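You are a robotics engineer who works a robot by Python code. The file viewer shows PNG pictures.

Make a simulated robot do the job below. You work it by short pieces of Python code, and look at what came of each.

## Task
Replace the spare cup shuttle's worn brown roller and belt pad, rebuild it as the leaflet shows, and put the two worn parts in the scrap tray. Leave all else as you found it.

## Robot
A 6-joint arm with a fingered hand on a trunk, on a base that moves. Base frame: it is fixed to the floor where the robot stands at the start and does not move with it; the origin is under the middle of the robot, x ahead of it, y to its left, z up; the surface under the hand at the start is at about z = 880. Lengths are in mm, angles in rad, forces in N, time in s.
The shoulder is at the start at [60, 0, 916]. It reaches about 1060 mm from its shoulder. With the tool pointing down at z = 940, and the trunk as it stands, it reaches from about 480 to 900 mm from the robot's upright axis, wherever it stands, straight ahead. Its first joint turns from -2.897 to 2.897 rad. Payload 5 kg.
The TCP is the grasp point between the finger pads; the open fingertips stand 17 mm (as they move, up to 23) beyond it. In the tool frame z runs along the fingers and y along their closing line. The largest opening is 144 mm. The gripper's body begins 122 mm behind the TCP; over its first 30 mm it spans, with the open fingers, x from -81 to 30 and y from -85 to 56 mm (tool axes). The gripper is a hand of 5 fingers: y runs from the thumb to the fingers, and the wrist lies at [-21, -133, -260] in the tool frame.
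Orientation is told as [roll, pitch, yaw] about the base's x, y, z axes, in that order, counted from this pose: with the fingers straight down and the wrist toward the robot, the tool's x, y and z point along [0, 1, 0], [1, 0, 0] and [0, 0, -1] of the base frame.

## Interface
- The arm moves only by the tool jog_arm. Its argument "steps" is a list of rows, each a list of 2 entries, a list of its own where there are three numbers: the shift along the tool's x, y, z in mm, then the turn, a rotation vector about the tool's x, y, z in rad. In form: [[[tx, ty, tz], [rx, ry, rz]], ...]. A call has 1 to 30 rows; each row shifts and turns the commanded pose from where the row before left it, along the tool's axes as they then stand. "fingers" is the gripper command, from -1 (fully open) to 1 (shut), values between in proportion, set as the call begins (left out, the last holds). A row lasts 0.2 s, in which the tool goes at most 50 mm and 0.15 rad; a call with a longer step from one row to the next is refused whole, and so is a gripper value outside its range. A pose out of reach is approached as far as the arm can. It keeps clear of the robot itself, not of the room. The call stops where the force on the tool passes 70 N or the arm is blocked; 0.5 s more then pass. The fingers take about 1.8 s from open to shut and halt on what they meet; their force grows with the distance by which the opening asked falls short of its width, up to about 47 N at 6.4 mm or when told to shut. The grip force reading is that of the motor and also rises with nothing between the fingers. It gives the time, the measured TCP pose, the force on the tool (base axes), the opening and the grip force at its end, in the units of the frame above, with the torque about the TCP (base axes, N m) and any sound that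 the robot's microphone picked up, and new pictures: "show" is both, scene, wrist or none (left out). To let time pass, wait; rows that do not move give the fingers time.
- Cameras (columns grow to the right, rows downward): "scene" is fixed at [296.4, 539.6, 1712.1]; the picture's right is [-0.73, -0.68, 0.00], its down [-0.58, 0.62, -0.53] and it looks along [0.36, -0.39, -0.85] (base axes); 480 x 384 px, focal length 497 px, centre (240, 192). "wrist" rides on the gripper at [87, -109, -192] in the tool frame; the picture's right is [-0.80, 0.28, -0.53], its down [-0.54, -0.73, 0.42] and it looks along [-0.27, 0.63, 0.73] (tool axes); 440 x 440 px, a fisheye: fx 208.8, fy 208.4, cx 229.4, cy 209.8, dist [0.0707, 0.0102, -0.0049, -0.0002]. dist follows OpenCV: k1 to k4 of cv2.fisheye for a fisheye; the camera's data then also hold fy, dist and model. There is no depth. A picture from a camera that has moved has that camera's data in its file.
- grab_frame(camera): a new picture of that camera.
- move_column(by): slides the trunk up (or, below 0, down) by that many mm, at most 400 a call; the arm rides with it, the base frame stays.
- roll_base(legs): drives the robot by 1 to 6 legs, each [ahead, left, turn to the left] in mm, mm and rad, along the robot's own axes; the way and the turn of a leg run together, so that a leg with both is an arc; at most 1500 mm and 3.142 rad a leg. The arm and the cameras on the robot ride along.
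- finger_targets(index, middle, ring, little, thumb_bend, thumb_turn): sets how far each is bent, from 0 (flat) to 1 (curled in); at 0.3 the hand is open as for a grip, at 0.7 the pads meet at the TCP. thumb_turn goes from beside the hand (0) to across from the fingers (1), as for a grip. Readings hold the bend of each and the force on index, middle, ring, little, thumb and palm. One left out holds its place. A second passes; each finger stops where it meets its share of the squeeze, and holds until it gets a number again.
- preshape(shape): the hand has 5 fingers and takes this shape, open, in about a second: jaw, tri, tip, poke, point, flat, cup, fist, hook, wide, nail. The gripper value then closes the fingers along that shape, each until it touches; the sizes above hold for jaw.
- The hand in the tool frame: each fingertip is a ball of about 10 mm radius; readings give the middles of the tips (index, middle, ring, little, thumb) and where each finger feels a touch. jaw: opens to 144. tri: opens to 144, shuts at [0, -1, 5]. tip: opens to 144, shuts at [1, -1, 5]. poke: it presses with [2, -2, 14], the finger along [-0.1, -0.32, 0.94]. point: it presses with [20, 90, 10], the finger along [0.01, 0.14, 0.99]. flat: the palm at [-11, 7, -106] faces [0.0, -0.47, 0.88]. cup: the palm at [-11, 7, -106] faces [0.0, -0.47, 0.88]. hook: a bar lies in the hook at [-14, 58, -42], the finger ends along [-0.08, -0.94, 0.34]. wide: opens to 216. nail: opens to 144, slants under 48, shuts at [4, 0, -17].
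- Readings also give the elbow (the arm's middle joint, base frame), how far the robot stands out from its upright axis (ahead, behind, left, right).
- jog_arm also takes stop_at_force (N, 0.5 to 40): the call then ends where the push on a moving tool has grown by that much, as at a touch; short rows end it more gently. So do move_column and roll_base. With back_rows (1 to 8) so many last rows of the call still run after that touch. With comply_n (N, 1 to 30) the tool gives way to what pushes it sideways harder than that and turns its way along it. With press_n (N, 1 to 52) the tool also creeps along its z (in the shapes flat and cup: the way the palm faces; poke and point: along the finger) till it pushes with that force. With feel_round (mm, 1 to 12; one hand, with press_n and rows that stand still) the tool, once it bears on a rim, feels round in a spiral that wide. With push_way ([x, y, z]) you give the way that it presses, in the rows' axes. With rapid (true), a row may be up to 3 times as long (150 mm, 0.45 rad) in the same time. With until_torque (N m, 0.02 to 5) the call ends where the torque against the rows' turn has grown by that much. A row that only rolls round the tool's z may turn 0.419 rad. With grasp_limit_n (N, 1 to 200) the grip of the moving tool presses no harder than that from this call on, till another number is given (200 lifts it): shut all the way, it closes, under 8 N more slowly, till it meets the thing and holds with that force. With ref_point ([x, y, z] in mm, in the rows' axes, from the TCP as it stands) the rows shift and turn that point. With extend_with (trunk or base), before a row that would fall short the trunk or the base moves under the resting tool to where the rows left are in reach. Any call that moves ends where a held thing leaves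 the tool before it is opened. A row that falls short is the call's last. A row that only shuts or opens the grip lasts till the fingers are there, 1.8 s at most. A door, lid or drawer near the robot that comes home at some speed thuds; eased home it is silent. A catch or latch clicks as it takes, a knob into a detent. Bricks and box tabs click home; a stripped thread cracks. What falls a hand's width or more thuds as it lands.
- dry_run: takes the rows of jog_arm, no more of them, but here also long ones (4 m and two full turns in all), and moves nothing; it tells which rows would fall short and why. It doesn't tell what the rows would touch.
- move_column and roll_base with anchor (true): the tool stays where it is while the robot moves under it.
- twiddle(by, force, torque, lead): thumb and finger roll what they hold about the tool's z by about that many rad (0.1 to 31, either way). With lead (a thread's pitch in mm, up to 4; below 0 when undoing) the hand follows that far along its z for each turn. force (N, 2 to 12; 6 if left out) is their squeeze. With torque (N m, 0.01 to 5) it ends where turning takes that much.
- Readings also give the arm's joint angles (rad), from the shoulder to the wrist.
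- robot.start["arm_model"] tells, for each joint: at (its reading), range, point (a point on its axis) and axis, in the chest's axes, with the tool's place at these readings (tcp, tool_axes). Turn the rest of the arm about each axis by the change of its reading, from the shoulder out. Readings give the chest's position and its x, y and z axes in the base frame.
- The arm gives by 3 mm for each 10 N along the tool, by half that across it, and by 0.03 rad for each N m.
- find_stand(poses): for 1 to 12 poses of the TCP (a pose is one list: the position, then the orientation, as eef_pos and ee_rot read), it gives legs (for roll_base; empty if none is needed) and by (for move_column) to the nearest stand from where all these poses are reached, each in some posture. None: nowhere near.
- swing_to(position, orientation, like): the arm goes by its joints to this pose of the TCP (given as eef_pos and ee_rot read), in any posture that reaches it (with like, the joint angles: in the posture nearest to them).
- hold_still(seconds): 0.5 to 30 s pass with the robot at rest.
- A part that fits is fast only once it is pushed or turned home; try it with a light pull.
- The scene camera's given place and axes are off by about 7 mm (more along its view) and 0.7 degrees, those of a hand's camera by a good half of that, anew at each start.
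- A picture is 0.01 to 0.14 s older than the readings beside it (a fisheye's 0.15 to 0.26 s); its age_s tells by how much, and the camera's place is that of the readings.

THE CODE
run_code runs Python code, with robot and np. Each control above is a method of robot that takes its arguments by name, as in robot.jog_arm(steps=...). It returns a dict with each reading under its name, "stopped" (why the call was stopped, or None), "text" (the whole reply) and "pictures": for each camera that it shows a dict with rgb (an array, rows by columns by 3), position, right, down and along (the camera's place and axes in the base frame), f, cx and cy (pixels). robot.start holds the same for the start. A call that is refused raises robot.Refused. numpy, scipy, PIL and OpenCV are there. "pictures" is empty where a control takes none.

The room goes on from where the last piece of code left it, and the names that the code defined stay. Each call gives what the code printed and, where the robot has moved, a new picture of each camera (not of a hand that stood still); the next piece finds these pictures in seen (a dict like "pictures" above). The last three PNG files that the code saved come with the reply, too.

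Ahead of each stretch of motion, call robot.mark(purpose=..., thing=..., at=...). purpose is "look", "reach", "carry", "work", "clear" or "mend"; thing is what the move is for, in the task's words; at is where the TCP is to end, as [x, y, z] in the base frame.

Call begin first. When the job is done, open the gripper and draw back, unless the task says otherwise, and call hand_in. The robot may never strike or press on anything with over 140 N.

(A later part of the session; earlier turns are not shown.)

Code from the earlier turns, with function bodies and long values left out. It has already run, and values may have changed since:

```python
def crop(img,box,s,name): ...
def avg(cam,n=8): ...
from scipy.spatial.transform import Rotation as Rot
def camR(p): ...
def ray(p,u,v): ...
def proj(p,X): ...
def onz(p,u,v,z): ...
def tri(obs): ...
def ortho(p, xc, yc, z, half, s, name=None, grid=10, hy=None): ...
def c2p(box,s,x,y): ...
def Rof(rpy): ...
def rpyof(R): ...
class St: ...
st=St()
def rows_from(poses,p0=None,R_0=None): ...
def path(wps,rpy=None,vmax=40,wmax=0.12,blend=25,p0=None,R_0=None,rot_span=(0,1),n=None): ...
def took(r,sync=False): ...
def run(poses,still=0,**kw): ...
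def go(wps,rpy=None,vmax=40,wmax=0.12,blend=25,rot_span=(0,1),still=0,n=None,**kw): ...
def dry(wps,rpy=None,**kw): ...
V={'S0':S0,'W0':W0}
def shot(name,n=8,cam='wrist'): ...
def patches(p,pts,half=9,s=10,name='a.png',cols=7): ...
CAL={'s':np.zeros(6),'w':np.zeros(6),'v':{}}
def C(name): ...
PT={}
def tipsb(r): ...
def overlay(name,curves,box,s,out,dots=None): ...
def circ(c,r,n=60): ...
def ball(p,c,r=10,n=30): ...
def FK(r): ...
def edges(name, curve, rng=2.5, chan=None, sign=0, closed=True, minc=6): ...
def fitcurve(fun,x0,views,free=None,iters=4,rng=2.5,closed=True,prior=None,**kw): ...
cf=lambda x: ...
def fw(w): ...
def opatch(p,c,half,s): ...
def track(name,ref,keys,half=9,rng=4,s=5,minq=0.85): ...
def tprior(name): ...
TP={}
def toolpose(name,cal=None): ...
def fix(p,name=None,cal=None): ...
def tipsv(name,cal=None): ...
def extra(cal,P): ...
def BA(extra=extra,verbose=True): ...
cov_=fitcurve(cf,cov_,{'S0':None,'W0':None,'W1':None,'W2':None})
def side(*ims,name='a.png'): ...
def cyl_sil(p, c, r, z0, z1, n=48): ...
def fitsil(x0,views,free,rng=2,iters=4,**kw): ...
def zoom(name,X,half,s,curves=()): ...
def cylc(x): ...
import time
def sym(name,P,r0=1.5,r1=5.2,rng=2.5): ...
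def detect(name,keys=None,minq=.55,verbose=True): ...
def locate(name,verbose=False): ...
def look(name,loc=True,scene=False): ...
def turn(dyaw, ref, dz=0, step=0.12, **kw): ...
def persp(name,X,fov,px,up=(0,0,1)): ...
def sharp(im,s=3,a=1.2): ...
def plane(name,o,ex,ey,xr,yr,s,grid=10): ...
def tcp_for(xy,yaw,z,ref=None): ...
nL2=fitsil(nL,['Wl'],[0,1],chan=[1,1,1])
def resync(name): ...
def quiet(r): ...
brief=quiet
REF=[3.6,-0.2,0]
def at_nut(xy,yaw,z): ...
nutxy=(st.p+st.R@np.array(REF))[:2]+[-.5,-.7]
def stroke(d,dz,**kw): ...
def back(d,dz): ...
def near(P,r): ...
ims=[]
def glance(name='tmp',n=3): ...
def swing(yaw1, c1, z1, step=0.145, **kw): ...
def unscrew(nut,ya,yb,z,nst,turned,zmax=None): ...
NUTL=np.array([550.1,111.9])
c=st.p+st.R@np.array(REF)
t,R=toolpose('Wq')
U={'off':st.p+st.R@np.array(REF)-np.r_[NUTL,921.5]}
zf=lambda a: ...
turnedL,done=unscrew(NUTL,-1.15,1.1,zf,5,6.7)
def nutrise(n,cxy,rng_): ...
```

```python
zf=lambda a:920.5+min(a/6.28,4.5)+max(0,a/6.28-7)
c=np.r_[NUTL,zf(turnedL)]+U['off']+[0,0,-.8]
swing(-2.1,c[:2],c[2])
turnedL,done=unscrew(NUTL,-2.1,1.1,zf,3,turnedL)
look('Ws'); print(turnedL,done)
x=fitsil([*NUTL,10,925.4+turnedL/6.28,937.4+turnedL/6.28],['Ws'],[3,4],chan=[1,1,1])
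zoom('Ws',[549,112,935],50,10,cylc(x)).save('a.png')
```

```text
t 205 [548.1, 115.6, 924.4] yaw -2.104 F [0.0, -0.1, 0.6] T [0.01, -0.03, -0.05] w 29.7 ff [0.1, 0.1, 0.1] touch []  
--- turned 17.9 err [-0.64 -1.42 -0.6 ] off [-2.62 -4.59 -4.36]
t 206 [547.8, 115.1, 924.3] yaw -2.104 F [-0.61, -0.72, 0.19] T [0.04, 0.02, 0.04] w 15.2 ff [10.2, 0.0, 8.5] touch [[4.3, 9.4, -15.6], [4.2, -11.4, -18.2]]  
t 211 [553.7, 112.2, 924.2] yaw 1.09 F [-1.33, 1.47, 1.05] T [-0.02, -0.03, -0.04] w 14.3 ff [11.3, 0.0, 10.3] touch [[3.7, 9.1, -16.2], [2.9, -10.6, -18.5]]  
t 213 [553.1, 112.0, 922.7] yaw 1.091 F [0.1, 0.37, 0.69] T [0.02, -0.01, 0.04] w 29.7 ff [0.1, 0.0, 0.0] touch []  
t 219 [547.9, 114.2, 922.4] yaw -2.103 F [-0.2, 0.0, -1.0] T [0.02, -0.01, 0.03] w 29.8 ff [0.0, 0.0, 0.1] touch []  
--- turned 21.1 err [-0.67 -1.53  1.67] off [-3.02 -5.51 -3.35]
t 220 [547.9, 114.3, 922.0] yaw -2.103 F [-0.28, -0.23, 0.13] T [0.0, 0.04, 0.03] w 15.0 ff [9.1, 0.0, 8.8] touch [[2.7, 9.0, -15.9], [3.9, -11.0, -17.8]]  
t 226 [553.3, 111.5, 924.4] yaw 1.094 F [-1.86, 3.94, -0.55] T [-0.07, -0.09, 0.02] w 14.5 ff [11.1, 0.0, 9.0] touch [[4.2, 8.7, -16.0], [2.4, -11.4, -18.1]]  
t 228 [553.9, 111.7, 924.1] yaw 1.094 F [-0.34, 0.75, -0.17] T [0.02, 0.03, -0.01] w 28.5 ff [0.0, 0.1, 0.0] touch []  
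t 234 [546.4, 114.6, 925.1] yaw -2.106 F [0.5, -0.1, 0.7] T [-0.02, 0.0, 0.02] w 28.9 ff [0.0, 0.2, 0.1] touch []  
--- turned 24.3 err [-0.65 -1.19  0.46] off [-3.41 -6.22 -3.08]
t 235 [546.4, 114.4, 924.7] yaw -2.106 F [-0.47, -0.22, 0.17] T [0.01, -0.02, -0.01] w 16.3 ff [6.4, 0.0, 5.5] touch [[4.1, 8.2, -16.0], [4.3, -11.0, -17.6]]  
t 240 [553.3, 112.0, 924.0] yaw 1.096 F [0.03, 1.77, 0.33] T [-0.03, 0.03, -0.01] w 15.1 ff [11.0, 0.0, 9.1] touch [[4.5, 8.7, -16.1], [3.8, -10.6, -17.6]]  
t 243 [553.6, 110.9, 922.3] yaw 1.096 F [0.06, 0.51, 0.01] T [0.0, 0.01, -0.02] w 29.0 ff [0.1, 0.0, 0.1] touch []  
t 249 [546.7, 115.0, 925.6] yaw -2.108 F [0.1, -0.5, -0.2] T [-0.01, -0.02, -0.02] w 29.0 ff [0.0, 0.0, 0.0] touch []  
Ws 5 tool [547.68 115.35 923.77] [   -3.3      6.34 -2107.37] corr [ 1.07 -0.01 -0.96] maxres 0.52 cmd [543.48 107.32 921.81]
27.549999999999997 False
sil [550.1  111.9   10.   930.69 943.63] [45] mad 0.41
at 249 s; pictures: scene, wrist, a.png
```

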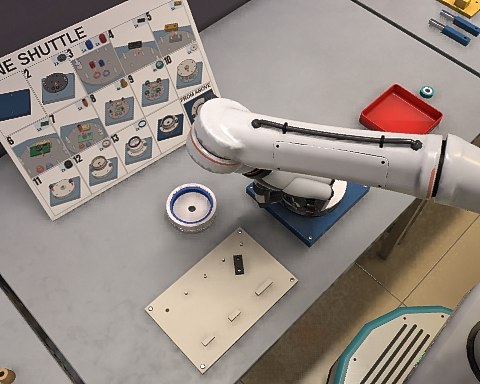

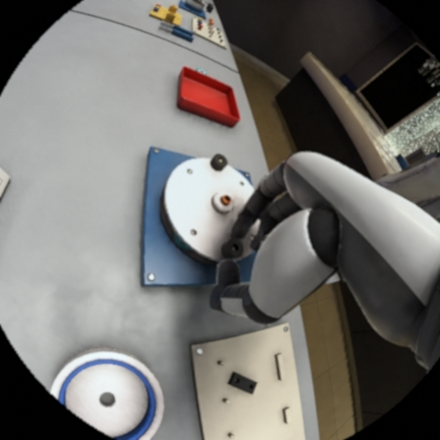

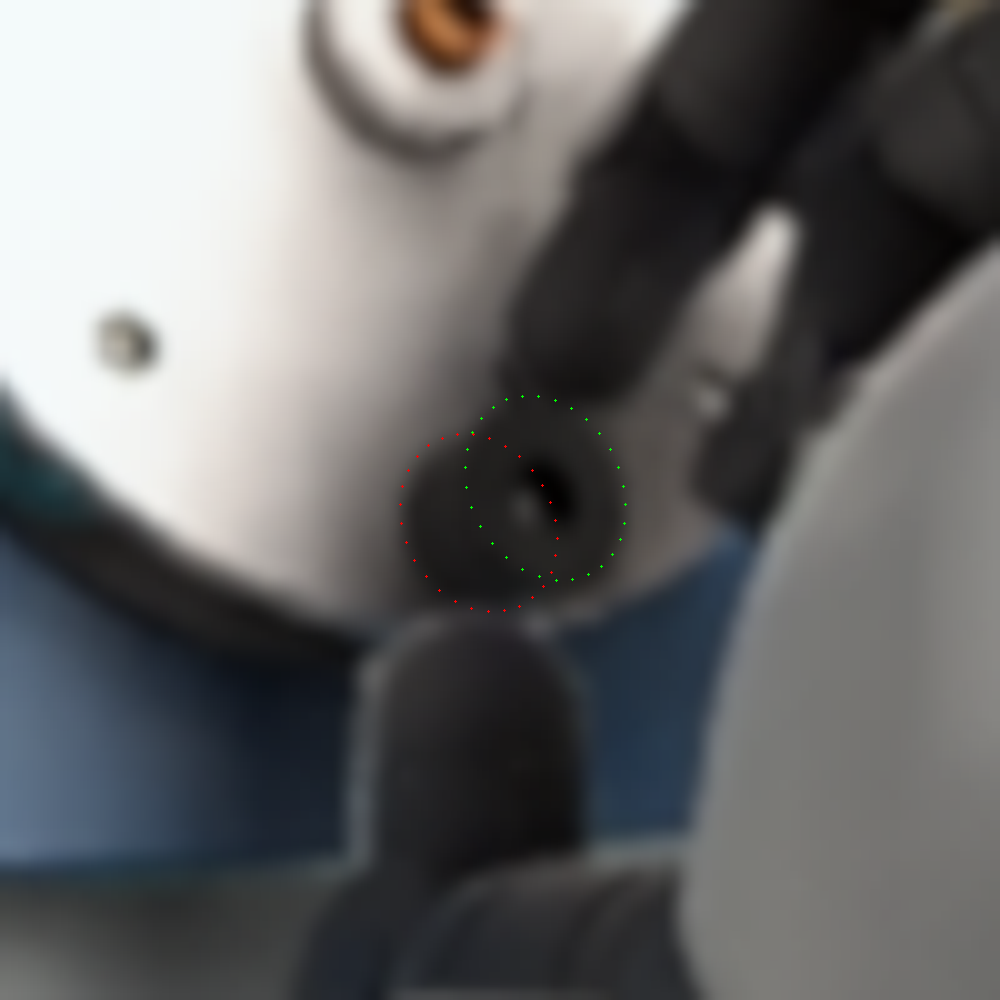

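```python
def unscrew(nut,ya,yb,z,nst,turned,last_back=True):
    for i in range(nst):
        t,R=glance(); err=np.r_[nut,z(turned)]-(t+R@np.array(REF)); U['off']=U['off']+.8*err
        print('--- turned %.1f'%turned,'err',err)
        run([],still=1,fingers=1,grasp_limit_n=12)
        if st.r['gripper_width']<10: print('no grip'); return turned,False
        c=(st.p+st.R@np.array(REF)); y1=yb(turned) if callable(yb) else yb; d=y1-st.yaw
        if abs(d)>3.9: stp=.15
        r=swing(y1,c[:2]+U.get('lat',np.zeros(2)),c[2]+d/6.28+.6,step=max(.145,abs(d)/26.5) if abs(d)<3.9 else .1499,still=2 if abs(d)<3.9 else 0); turned+=d
        if r.get('heard') or r['stopped'] or r['gripper_width']<10: return turned,True
        if np.linalg.norm(r.get('mean force',r['force']))>7: print('force!'); return turned,False
        run([],still=1,fingers=fw(28))
        c=np.r_[nut,z(turned)]+U['off']; swing(ya,c[:2],c[2],step=.1499)
    return turned,False
def swing(yaw1,c1,z1,step=.145,**kw):
    ref=np.array(REF); c0=st.p+st.R@ref; y0=st.yaw; n=max(2,int(np.ceil(abs(yaw1-y0)/step))+1)
    w=np.minimum(1,np.minimum(np.arange(n)+1,n-np.arange(n))/2.); s=np.cumsum(w)/w.sum(); ps=[]
    for t in s:
        R=Rot.from_rotvec([0,0,(yaw1-y0)*t]).as_matrix()@st.R; ps.append((c0+(np.r_[c1,z1]-c0)*t-R@ref,R))
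    st.yaw=yaw1
    return run(ps,**kw)
U['lat']=np.array([-.3,.5])
zf=lambda a:920.8+min(a/6.28,6.2)+max(0,a/6.28-8.5)
turnedL,done=unscrew(NUTL,-2.05,lambda a:1.1 if a<33 else 1.9,zf,4,turnedL)
look('Wt'); print(turnedL,done)
x=fitsil([*NUTL,10,925.4+turnedL/6.28,937.4+turnedL/6.28],['Wt'],[3,4],chan=[1,1,1])
zoom('Wt',[549,112,935],50,10,cylc(x)).save('a.png')
```

```text
--- turned 27.5 err [-0.78 -1.78  1.41]
t 251 [546.8, 112.8, 924.0] yaw -2.108 F [-0.66, -0.76, 0.14] T [0.01, 0.02, -0.03] w 16.1 ff [10.7, 0.0, 9.3] touch [[3.3, 8.5, -16.8], [4.4, -10.9, -19.2]]  
t 256 [554.2, 111.5, 924.8] yaw 1.092 F [-0.3, 0.5, -0.01] T [0.02, -0.02, 0.01] w 15.4 ff [10.1, 0.0, 9.9] touch [[3.7, 8.5, -17.2], [3.3, -10.5, -19.4]]  
t 258 [554.2, 111.5, 924.8] yaw 1.093 F [-0.09, 0.14, -0.13] T [0.02, -0.01, 0.0] w 28.9 ff [0.0, 0.0, 0.0] touch []  
t 263 [547.7, 114.4, 926.3] yaw -2.058 F [-0.3, 0.5, -0.4] T [-0.02, 0.0, -0.02] w 28.9 ff [0.1, 0.0, 0.0] touch []  
--- turned 30.7 err [-0.1  -2.33  0.66]
t 264 [547.6, 114.4, 925.9] yaw -2.055 F [0.01, 0.08, 0.16] T [-0.04, 0.03, 0.0] w 15.0 ff [9.1, 0.1, 9.1] touch [[3.8, 8.7, -15.1], [4.0, -11.1, -16.9]]  
t 270 [552.5, 110.3, 928.0] yaw 1.093 F [-0.23, 3.12, 0.62] T [-0.03, 0.01, -0.03] w 14.8 ff [10.9, 0.0, 8.1] touch [[2.7, 9.2, -13.9], [3.1, -10.7, -15.6]]  
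t 271 [553.5, 110.5, 929.9] yaw 1.092 F [0.08, 0.86, 0.15] T [-0.02, -0.01, 0.01] w 29.2 ff [0.0, 0.1, 0.0] touch []  
t 276 [547.4, 111.3, 927.7] yaw -2.056 F [0.6, 0.2, -0.6] T [-0.06, 0.03, 0.0] w 29.2 ff [0.0, 0.1, 0.1] touch []  
--- turned 33.9 err [-0.11 -0.38 -0.94]
t 278 [547.9, 110.4, 928.0] yaw -2.05 F [-0.02, -0.21, 0.36] T [0.02, 0.02, 0.05] w 14.2 ff [7.0, 0.0, 7.0] touch [[1.7, 7.1, -13.7], [3.2, -13.0, -14.1]]  
t 284 [552.4, 113.5, 929.5] yaw 1.894 F [-3.4, 5.7, 2.8] T [-0.05, -0.03, -0.01] w 13.8 ff [15.0, 0.0, 7.6] touch [[2.8, 8.8, -11.7], [0.8, -10.3, -9.6]]  
force!
Wt 2 tool [553.9  114.25 929.7 ] [  -4.03    2.57 1893.03] corr [0.88 0.75 0.26] maxres 0.84 cmd [549.03 104.24 926.01]
37.85 False
sil [550.1  111.9   10.   933.8  943.98] [39] mad 0.53
at 284 s; pictures: scene, wrist, a.png
```

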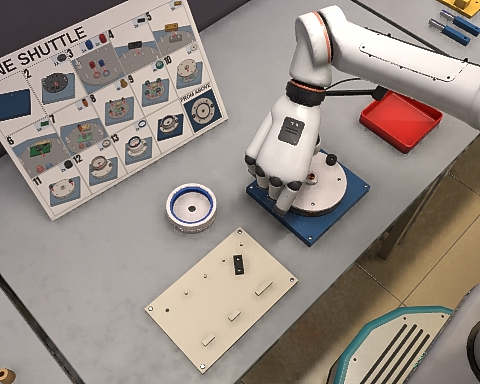

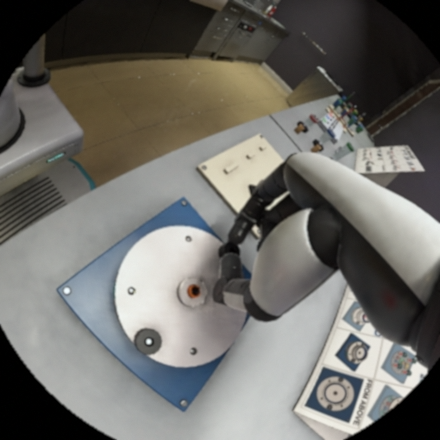

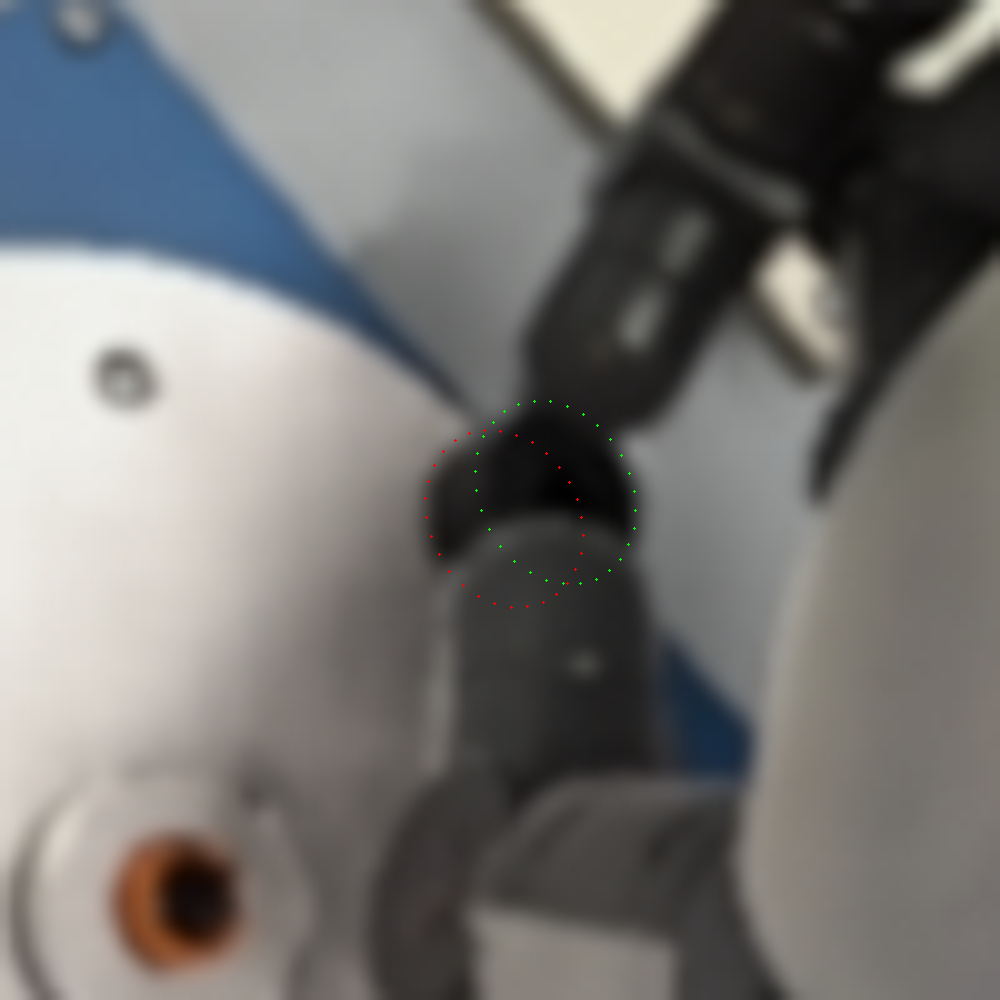

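```python
def sync():
    t,R=glance(); st.p=t.copy(); st.R=R.copy(); st.yaw=rpyof(R)[2]; return t,R
def arc(yaw1,c1,ref,step=.1499,level=True,**kw):
    ref=np.array(ref,float); c0=st.p+st.R@ref; y0=st.yaw; n=max(2,int(np.ceil(abs(yaw1-y0)/step))+1)
    w=np.minimum(1,np.minimum(np.arange(n)+1,n-np.arange(n))/2.); s=np.cumsum(w)/w.sum(); ps=[]
    tilt=Rot.from_matrix(Rof([0,0,y0]).T@st.R).as_rotvec()
    for t in s:
        R=Rof([0,0,y0+(yaw1-y0)*t])@Rot.from_rotvec(tilt*((1-t) if level else 1)).as_matrix(); ps.append((c0+(np.array(c1)-c0)*t-R@ref,R))
    st.yaw=yaw1
    return run(ps,**kw)
def felt(r,nut,t,R):
    tc=[r['touch'][i] for i in(0,4) if r.get('touch') and r['touch'][i]]; v=R.T@(np.r_[nut,t[2]]-t)
    ft=np.array(r['fingertips'])[[0,4]].mean(0)+[0,.8,0]
    a=np.mean([v[:2],ft[:2]]+([np.mean(tc,0)[:2]] if len(tc)==2 else []),0); return np.r_[a,0]
def rewind(nut,ya,z):
    run([],still=1,fingers=fw(28)); sync()
    arc(ya,np.r_[nut,z]+U['bias'],REF,step=.147)
def unscrew(nut,ya,yb,z,nst,turned):
    for i in range(nst):
        t,R=sync(); err=np.r_[nut,z(turned)]-(t+R@np.array(REF)); U['bias']=U['bias']+.35*err
        print('--- turned %.1f'%turned,'err',err)
        if abs(err[2])>1.3 or np.linalg.norm(err[:2])>2.5: go([st.p+err],n=1)
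        r=run([],still=1,fingers=1,grasp_limit_n=12)
        if r['gripper_width']<10: print('no grip'); return turned,False
        t,R=sync(); ref=felt(r,nut,t,R); c=t+R@ref; y1=yb(turned) if callable(yb) else yb; d=y1-st.yaw
        r=arc(y1,c+[0,0,d/6.28+.3],ref,step=.147,level=False,still=1); turned+=d
        if r.get('heard') or r['stopped'] or r['gripper_width']<10: return turned,True
        if np.linalg.norm(r.get('mean force',r['force']))>8: print('force!'); return turned,False
        rewind(nut,ya,z(turned))
    return turned,False
U['bias']=np.array([-.3,-1.,0])
zf=lambda a:920.3+min(a/6.28,6.2)+max(0,a/6.28-8.2)
rewind(NUTL,-2.05,zf(turnedL))
turnedL,done=unscrew(NUTL,-2.05,1.9,zf,4,turnedL)
look('Wt'); print(turnedL,done)
x=fitsil([*NUTL,10,925.4+turnedL/6.28,937.4+turnedL/6.28],['Wt'],[3,4],chan=[1,1,1])
zoom('Wt',[549,112,935],50,10,cylc(x)).save('a.png')
```

```text
t 286 [553.4, 115.1, 929.9] yaw 1.894 F [-0.34, 0.44, -0.09] T [-0.06, 0.01, 0.02] w 27.8 ff [0.0, 0.1, 0.0] touch []  
t 292 [547.2, 111.0, 926.4] yaw -2.054 F [1.0, -0.4, 0.0] T [-0.02, -0.02, 0.02] w 27.9 ff [0.0, 0.0, 0.0] touch []  
--- turned 37.9 err [0.12 1.9  0.73]
t 293 [547.1, 110.9, 926.2] yaw -2.052 F [0.14, 0.52, 0.44] T [-0.01, 0.02, 0.01] w 15.2 ff [7.4, 0.0, 7.7] touch [[4.7, 7.5, -15.1], [4.0, -12.7, -17.8]]  
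t 299 [552.9, 114.2, 925.8] yaw 1.902 F [-3.9, 2.6, 1.8] T [0.0, -0.04, 0.0] w 13.4 ff [13.7, 0.0, 9.4] touch [[3.6, 8.8, -14.8], [4.2, -11.9, -16.7]]  
t 302 [553.0, 114.3, 926.0] yaw 1.903 F [-0.63, 0.5, 0.06] T [-0.02, -0.01, -0.02] w 28.7 ff [0.0, 0.0, 0.1] touch []  
t 308 [547.3, 111.9, 926.3] yaw -2.048 F [-0.1, 0.7, -0.1] T [-0.01, 0.02, 0.0] w 28.7 ff [0.1, 0.0, 0.0] touch []  
--- turned 41.8 err [-1.08  1.39 -0.48]
t 309 [547.3, 111.7, 926.5] yaw -2.046 F [-0.16, -0.18, 0.22] T [0.01, -0.01, -0.01] w 14.2 ff [8.9, 0.1, 8.5] touch [[2.2, 8.9, -12.0], [1.3, -12.6, -12.4]]  
t 315 [551.1, 114.1, 929.0] yaw 1.894 F [-0.5, 0.4, 2.9] T [-0.03, 0.0, 0.0] w 13.7 ff [10.9, 0.0, 10.3] touch [[1.2, 8.8, -11.0], [0.7, -12.1, -10.0]]  
t 317 [552.2, 113.4, 927.7] yaw 1.892 F [-0.58, 0.41, 0.66] T [-0.01, 0.02, 0.0] w 28.1 ff [0.0, 0.1, 0.0] touch []  
t 323 [546.9, 114.6, 928.7] yaw -2.043 F [0.1, -0.1, -0.1] T [-0.02, 0.04, 0.0] w 28.4 ff [0.0, 0.0, 0.1] touch []  
--- turned 45.7 err [-0.19 -0.81 -1.95]
t 323 [545.7, 113.7, 926.2] yaw -2.041 F [1.4, 0.5, 1.4] T [-0.01, -0.04, 0.0] w 28.4 ff [0.0, 0.1, 0.0] touch []  
t 325 [545.8, 113.6, 926.4] yaw -2.041 F [0.11, -0.31, 0.29] T [0.0, 0.01, 0.01] w 15.2 ff [9.9, 0.0, 9.9] touch [[3.7, 8.8, -16.2], [3.7, -11.9, -18.5]]  
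t 331 [552.9, 115.1, 925.1] yaw 1.897 F [1.0, -0.7, -0.9] T [0.02, 0.02, -0.02] w 13.6 ff [10.0, 0.0, 10.0] touch [[3.9, 9.1, -15.8], [3.2, -10.1, -16.5]]  
t 332 [552.6, 115.1, 925.0] yaw 1.896 F [0.05, -0.15, 0.29] T [0.0, 0.0, 0.01] w 28.1 ff [0.1, 0.0, 0.0] touch []  
t 338 [546.8, 112.8, 927.0] yaw -2.049 F [-0.1, -0.3, 0.0] T [0.01, -0.02, 0.01] w 28.1 ff [0.1, 0.0, 0.0] touch []  
--- turned 49.7 err [-0.12  0.28  0.08]
t 340 [547.1, 113.0, 927.2] yaw -2.045 F [-0.17, -0.24, 0.11] T [0.0, 0.01, -0.01] w 16.3 ff [9.2, 0.0, 8.6] touch [[3.2, 9.2, -14.5], [2.8, -11.8, -16.2]]  
t 346 [554.2, 115.5, 926.9] yaw 1.898 F [-1.7, 0.3, 1.9] T [-0.04, 0.03, -0.07] w 15.4 ff [10.8, 0.0, 9.6] touch [[3.1, 9.6, -13.6], [3.9, -12.2, -15.5]]  
t 348 [553.4, 115.0, 926.0] yaw 1.896 F [-0.38, 0.27, 0.93] T [0.03, -0.01, 0.01] w 28.3 ff [0.1, 0.1, 0.0] touch []  
t 354 [545.3, 113.8, 926.4] yaw -2.049 F [0.0, 1.2, -0.4] T [0.01, 0.02, -0.01] w 28.2 ff [0.0, 0.1, 0.0] touch []  
Wt 0 tool [553.02 113.5  929.44] [  -4.      2.64 1893.49] corr [0. 0. 0.] maxres 0.00 cmd [546.07 113.35 926.27]
53.635882340355124 False
sil [550.1  111.9   10.   931.96 945.14] [44] mad 0.51
at 354 s; pictures: scene, wrist, a.png
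```

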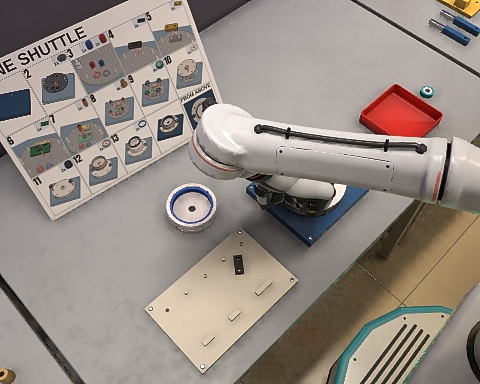

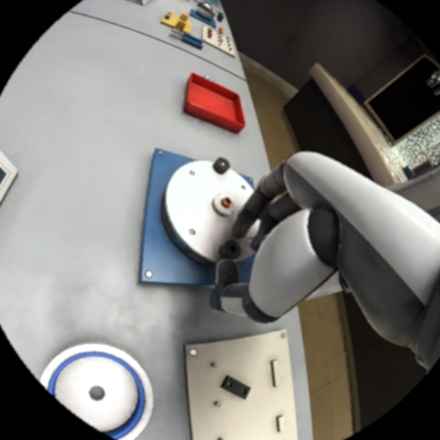

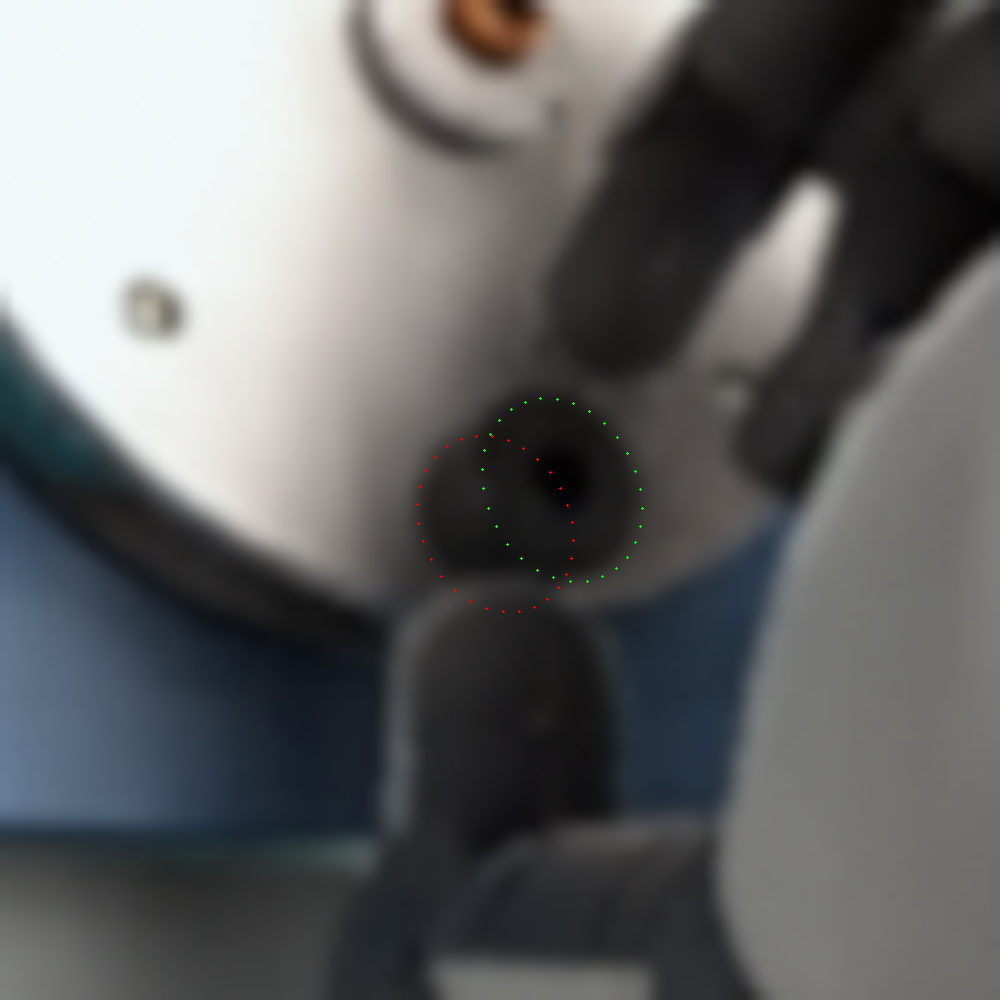

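```python
def look(name,loc=True,scene=False):
    time.sleep(.35); TP.pop(name,None); CAL['v'].pop(name,None); shot(name)
    if scene: shot('S'+name,cam='scene',n=4)
    if loc: return locate(name)
look('Wt')
ims=[]
for n in('Ws','Wt'):
    def msk(X,uv,i):
        a=np.degrees(np.arctan2(X[:,1]-53,X[:,0]-547)); return (a>-120)&(a<70)
    c=fitcurve(cf,cov_,{n:msk},free=[0,1],rng=2)
    x=fitsil([c[0]+3,c[1]+59.2,10,931,943],[n],[3,4],chan=[1,1,1])
    ims.append(plane(n,[c[0],c[1],925.4],[0,-1,0],[-1,0,0],(-80,-20),(-35,35),10))
side(*ims)
```

```text
Wt 4 tool [546.21 113.95 925.51] [    3.97    -1.62 -2049.57] corr [ 0.89 -0.33 -0.72] maxres 0.54 cmd [546.07 113.35 926.27]
fit [546.81  53.33 925.43  69.42] n [59] mad 0.19
sil [549.81 112.53  10.   929.92 943.3 ] [45] mad 0.29
fit [546.79  53.57 925.43  69.42] n [58] mad 0.11
sil [549.79 112.77  10.   928.92 941.67] [43] mad 0.21
at 354 s; pictures: a.png
```

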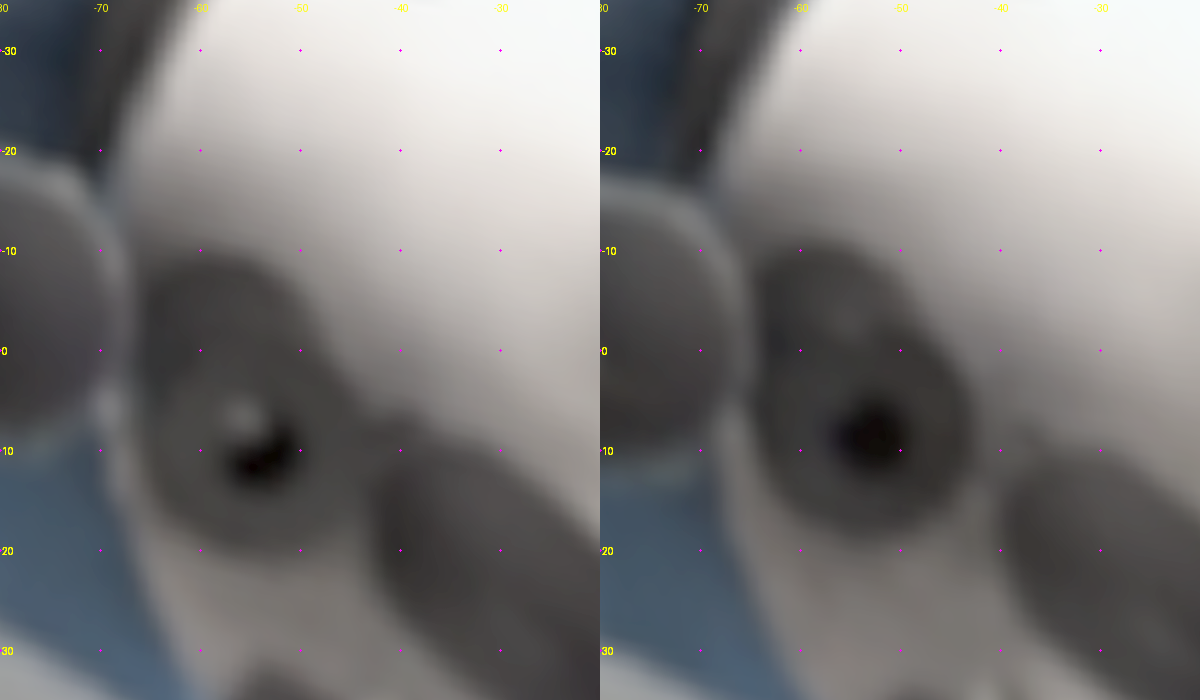

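```python
robot.mark(purpose='carry',thing='left thumb nut',at=[678,103,875])
sync(); err=np.r_[549.9,112.5,924.2]-(st.p+st.R@np.array(REF)); print(err)
go([st.p+err],n=1)
run([],still=1,fingers=1,grasp_limit_n=12)
look('Wu')
go([st.p+[0,0,12]],n=4,stop_at_force=3)
look('Wv')
side(zoom('Wu',[549,112,935],35,9),zoom('Wv',[549,112,941],35,9))
```

```text
[ 0.4   0.03 -1.32]
t 354 [545.9, 115.0, 925.0] yaw -2.046 F [0.0, -0.6, -1.0] T [-0.03, 0.06, 0.0] w 28.2 ff [0.0, 0.1, 0.0] touch []  
t 355 [545.8, 114.7, 925.1] yaw -2.046 F [-0.36, -0.2, 0.26] T [-0.04, 0.04, -0.02] w 15.1 ff [9.1, 0.0, 8.4] touch [[4.3, 9.6, -16.6], [2.7, -10.7, -18.4]]  
Wu 5 tool [546.78 114.42 924.92] [    1.48    -2.26 -2047.8 ] corr [ 0.88 -0.29 -0.22] maxres 0.54 cmd [546.61 113.98 924.19]
t 357 [547.4, 114.6, 937.4] yaw -2.046 F [-0.9, -0.1, 0.0] T [-0.02, 0.01, -0.05] w 14.4 ff [9.2, 0.0, 9.1] touch [[4.0, 9.4, -15.6], [3.1, -10.6, -18.3]]  
Wv 4 tool [547.56 115.26 936.56] [    1.91    -1.19 -2047.32] corr [ 1.11  0.45 -0.45] maxres 0.38 cmd [546.61 113.98 936.19]
at 357 s; pictures: scene, wrist, a.png
```

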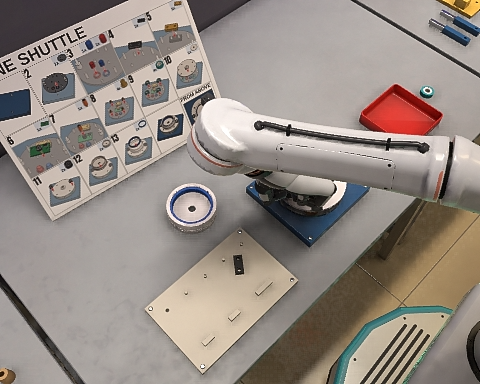

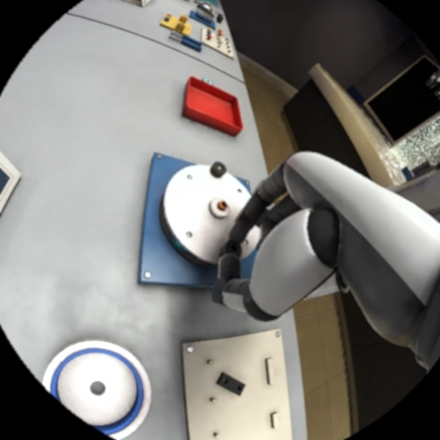

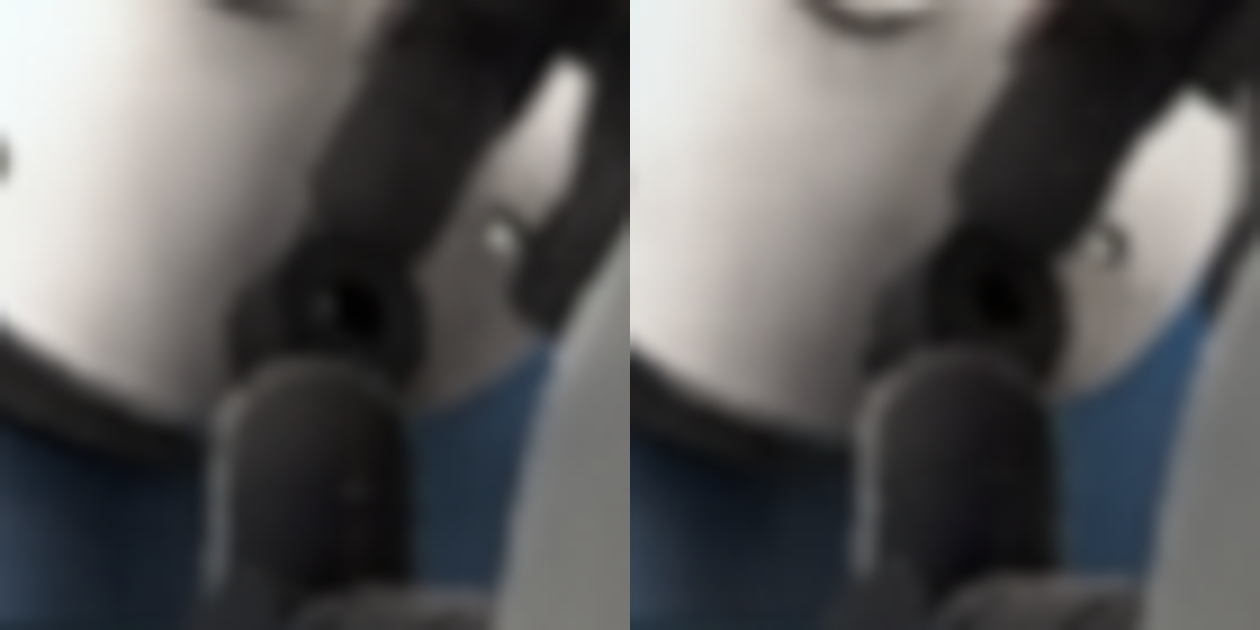

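```python
sync(); q=at_nut([682,105],-1.15,881)
go([[548,115,955],[q[0],q[1],955],q],[0,0,-1.15],vmax=35,blend=30,rot_span=(.1,.8))
go([q+[0,0,-10]],n=5,stop_at_force=2.5)
look('Ww'); NUT1=(toolpose('Ww')[0]+toolpose('Ww')[1]@np.array(REF)); print(NUT1)
zoom('Ww',[682,105,886],35,9).save('a.png')
```

```text
t 360 [678.1, 101.4, 879.7] yaw -1.151 F [0.7, -0.1, 0.1] T [-0.02, -0.02, -0.01] w 14.4 ff [9.2, 0.0, 9.1] touch [[3.3, 9.2, -16.4], [2.2, -11.2, -17.9]]  
t 361 [678.0, 101.8, 873.9] yaw -1.151 F [0.2, -0.4, 1.4] T [-0.05, -0.01, 0.01] w 14.8 ff [9.9, 0.1, 9.8] touch [[3.9, 9.5, -16.3], [3.2, -11.4, -18.3]]  stopped in row 5: the force on the tool changed by as much as was asked; the commanded pose now lies on the row's line, as far along as the tool got
Ww 2 tool [677.29 101.86 873.42] [    2.77     0.2  -1149.61] corr [-0.34 -0.11 -0.11] maxres 0.35 cmd [678.  101.8 873.9]
[680.5  103.52 873.43]
at 361 s; pictures: scene, wrist, a.png
```

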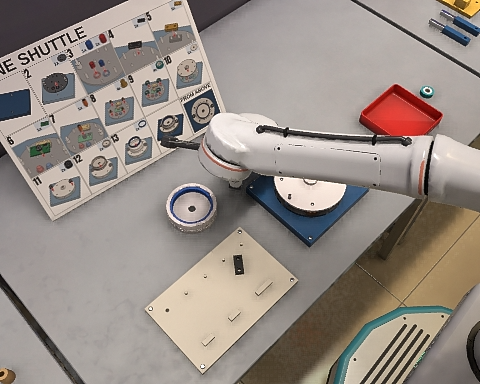

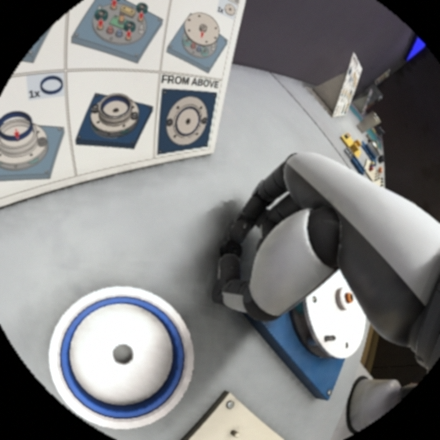

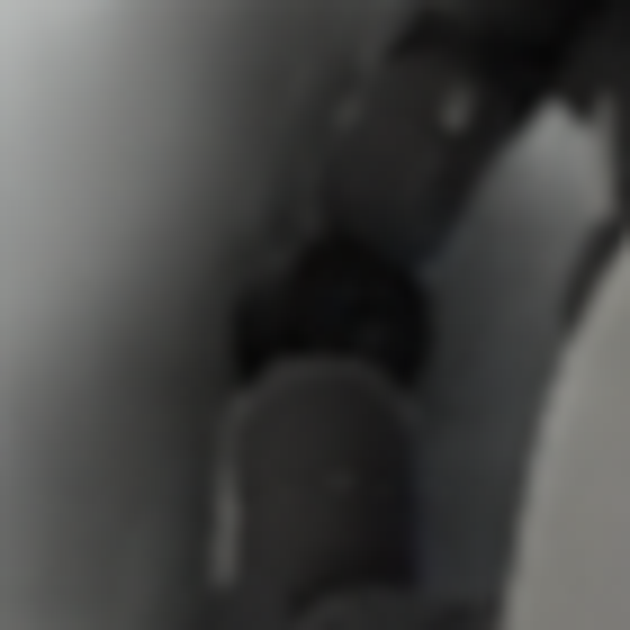

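```python
robot.mark(purpose='clear',thing='left thumb nut',at=[678,102,900])
run([],still=1,fingers=fw(31))
robot.mark(purpose='reach',thing='right thumb nut',at=[540.5,-8,921])
sync(); q=at_nut([543.5,-6.2],-1.15,934)
go([[st.p[0],st.p[1],955],[q[0],q[1],955],q],[0,0,-1.15],vmax=35,blend=25)
look('Wx',scene=True)
nR2=fitsil([543.5,-6.2,10,925.4,937.4],['Wx'],[0,1],chan=[1,1,1]); print(sym('Wx',np.array([543.5,-6.2,935.5]),.5,4)[1:])
t,R=toolpose('Wx'); print(t+R@np.array(REF))
zoom('Wx',[543,-6,935],50,9,cylc(nR2)).save('a.png')
```

```text
t 363 [677.6, 101.3, 874.1] yaw -1.151 F [-0.08, 0.34, 1.03] T [-0.04, -0.03, 0.01] w 36.0 ff [1.7, 0.0, 0.1] touch [[7.3, 23.7, -6.1]]  
t 365 [542.2, -8.4, 934.7] yaw -1.148 F [0.4, -0.2, -0.1] T [-0.03, -0.01, -0.01] w 32.6 ff [0.1, 0.0, 0.0] touch []  
Wx 4 tool [541.35  -7.36 938.03] [   -1.16    -3.64 -1148.93] corr [0.52 0.84 3.36] maxres 0.82 cmd [540.3   -7.85 934.  ]
sil [544.    -5.26  10.   925.4  937.4 ] [44] mad 0.15
(np.float64(0.30487334728240967), array([0.1 , 1.04]))
[544.55  -5.71 938.03]
at 365 s; pictures: scene, wrist, a.png
```

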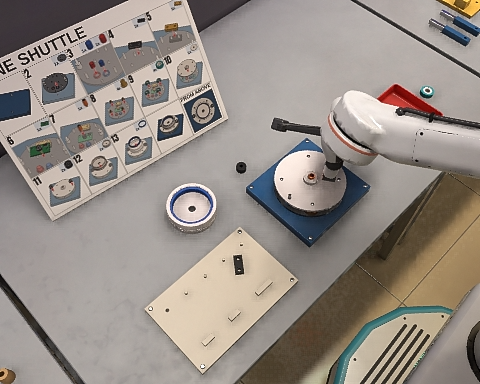

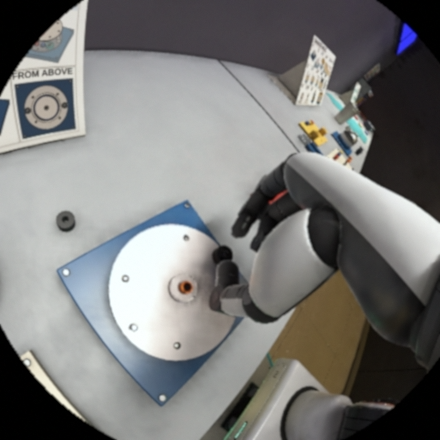

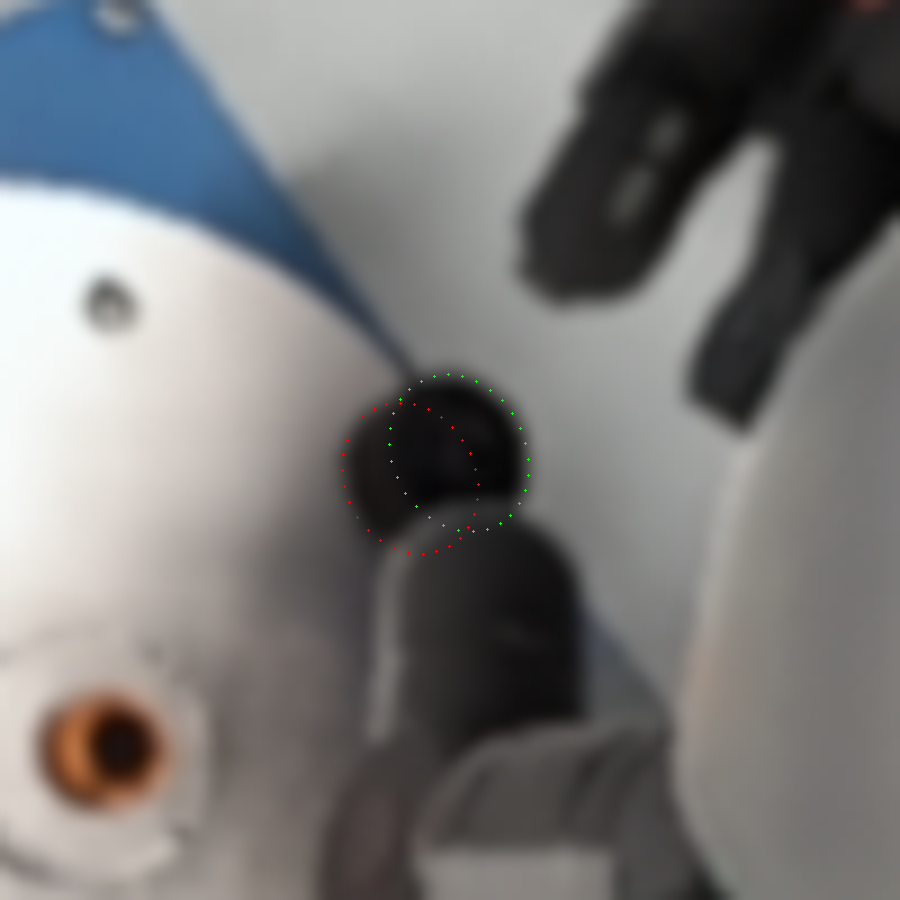

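```python
NUTR=np.array([543.8,-5.7])
st.p=np.array([541.6,-8.0,934.7]); st.R=Rof(st.r['ee_rot'])
go([at_nut(NUTR,-1.15,920.6)],[0,0,-1.15],n=4,still=1,fingers=fw(29))
t,R=sync(); err=np.r_[NUTR,920.5]-(t+R@np.array(REF)); print(err)
if abs(err[2])>1. or np.linalg.norm(err[:2])>2.: go([st.p+err],n=1)
robot.mark(purpose='work',thing='right thumb nut',at=[548,-6,921])
r=run([],still=1,fingers=1,grasp_limit_n=12)
t,R=sync(); ref=felt(r,NUTR,t,R); c=t+R@ref; print(ref,c)
r=arc(1.1,c+[0,0,.3],ref,step=.147,level=False,still=1,until_torque=.08)
print(st.r['text'])
```

```text
t 366 [539.5, -7.2, 921.7] yaw -1.15 F [-0.7, 0.5, 0.8] T [0.02, -0.03, -0.01] w 28.3 ff [0.1, 0.1, 0.0] touch []  
[ 0.75 -0.41 -0.84]
t 368 [539.5, -7.6, 921.2] yaw -1.15 F [0.1, -0.59, 0.02] T [0.01, 0.0, 0.01] w 17.4 ff [7.1, 0.0, 5.8] touch [[5.8, 10.3, -16.4], [4.6, -10.7, -18.1]]  
[ 4.08 -0.37  0.  ] [543.95  -5.3  920.46]
t 372 [546.5, -7.4, 921.7] yaw 1.103 F [1.3, 1.5, 1.9] T [-0.03, -0.02, 0.01] w 14.2 ff [10.7, 0.0, 9.2] touch [[4.1, 8.8, -15.4], [3.8, -10.7, -17.0]]  
time_s: 371.5
eef_pos: [546.5, -7.4, 921.7]
ee_rot: [-0.005, -0.01, 1.103]
force: [1.3, 1.5, 1.9]
ft_torque: [-0.03, -0.02, 0.01]
gripper_width: 14.2
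grip_force: 11.4
shape: nail
bend: [0.73, 1.0, 1.0, 1.0, 0.5, 1.0]
finger forces: [10.7, 0.0, 0.1, 0.0, 9.2, 0.0]
fingertips: [[4.9, 16.4, -15.8], [-12.1, -2.8, -84.4], [-34.9, -6.5, -92.8], [-51.5, -8.7, -101.6], [2.7, -20.3, -18.9]]
touch: [[4.1, 8.8, -15.4], -, -, -, [3.8, -10.7, -17.0]]
joint angles: [0.3, 0.063, 0.0, 1.813, 0.274, 1.452, -2.053]
elbow: [120.5, -15.2, 1266.7]
joints allow a turn about the tool's z of: [5.061, -0.873]
trunk travel left (down, up): [-325.0, 265.0]
robot x, y, heading: [-0.4, 2.9, -0.001]
stands out: [640.0, 319.0, 319.0, 319.0]
chest position: [1.0, 0.3, 916.6]
chest axes: [[1.0, 0.0, -0.0008], [0.0, 1.0, -0.0003], [0.0008, 0.0003, 1.0]]
at 371 s; pictures: scene, wrist
```

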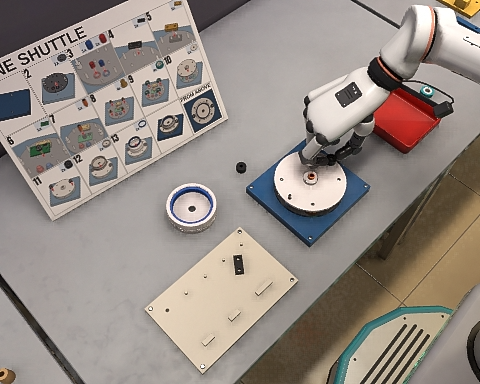

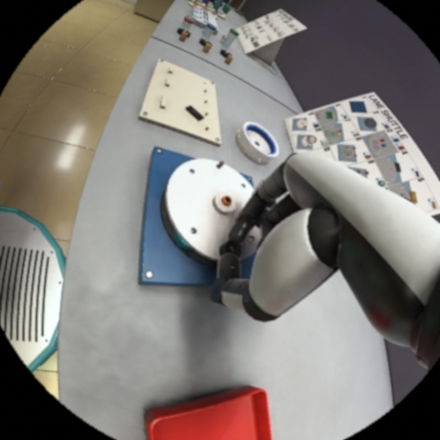

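```python
zf=lambda a:920.4+min(a/6.28,3.8)
def unscrew(nut,ya,yb,z,turned,total):
    while turned<total:
        rewind(nut,ya(turned) if callable(ya) else ya,z(turned))
        t,R=sync(); err=np.r_[nut,z(turned)]-(t+R@np.array(REF)); U['bias']=U['bias']+.35*err
        print('--- turned %.1f'%turned,'err',err)
        if abs(err[2])>1.2 or np.linalg.norm(err[:2])>2.2: go([st.p+err],n=1)
        r=run([],still=1,fingers=1,grasp_limit_n=12)
        if r['gripper_width']<10: print('no grip'); return turned,False
        t,R=sync(); ref=felt(r,nut,t,R); c=t+R@ref; y1=yb(turned) if callable(yb) else yb; d=y1-st.yaw
        r=arc(y1,c+[0,0,d/6.28+.2],ref,step=.147,level=False,still=1); turned+=d
        if r.get('heard') or r['stopped'] or r['gripper_width']<10: return turned,True
        if np.linalg.norm(r.get('mean force',r['force']))>7: print('force!'); return turned,False
    return turned,False
U['bias']=np.zeros(3)
turnedR,done=unscrew(NUTR,-1.15,lambda a:1.1 if a<13 else 1.75,zf,2.25,24.5)
print(turnedR,done); look('Wy')
zoom('Wy',[543,-6,935],50,9).save('a.png')
```

```text
t 373 [548.0, -7.9, 921.1] yaw 1.098 F [0.12, 0.37, 0.61] T [-0.01, -0.02, 0.0] w 29.4 ff [0.1, 0.0, 0.0] touch []  
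t 377 [542.5, -5.8, 922.2] yaw -1.156 F [-0.2, 0.6, 0.5] T [-0.03, 0.02, 0.01] w 29.2 ff [0.1, 0.0, 0.0] touch []  
--- turned 2.2 err [-1.65 -2.45 -0.92]
t 378 [541.2, -7.7, 919.8] yaw -1.154 F [0.3, 0.4, 0.6] T [-0.02, 0.03, 0.0] w 29.0 ff [0.0, 0.0, 0.8] touch [[0.5, -19.4, -6.3]]  
t 379 [541.0, -7.8, 919.5] yaw -1.154 F [-0.39, -0.5, 0.61] T [-0.03, -0.05, 0.0] w 15.5 ff [9.5, 0.1, 8.8] touch [[4.9, 10.2, -15.9], [5.0, -11.8, -18.3]]  
t 381 [539.1, -16.7, 920.0] yaw -0.511 F [-4.6, -9.3, 0.2] T [0.07, -0.07, -0.07] w 14.4 ff [10.1, 0.1, 7.3] touch [[9.5, 11.1, -5.5], [7.6, -11.7, -15.2]]  stopped in row 7: the held thing left the tool; the commanded pose is now the measured one
4.5043711209880986 True
Wy 1 tool [539.7  -18.3  920.55] [   0.92   -0.55 -512.18] corr [ 0.23 -1.74  0.38] maxres 0.15 cmd [539.1 -16.7 920. ]
at 381 s; pictures: scene, wrist, a.png
```

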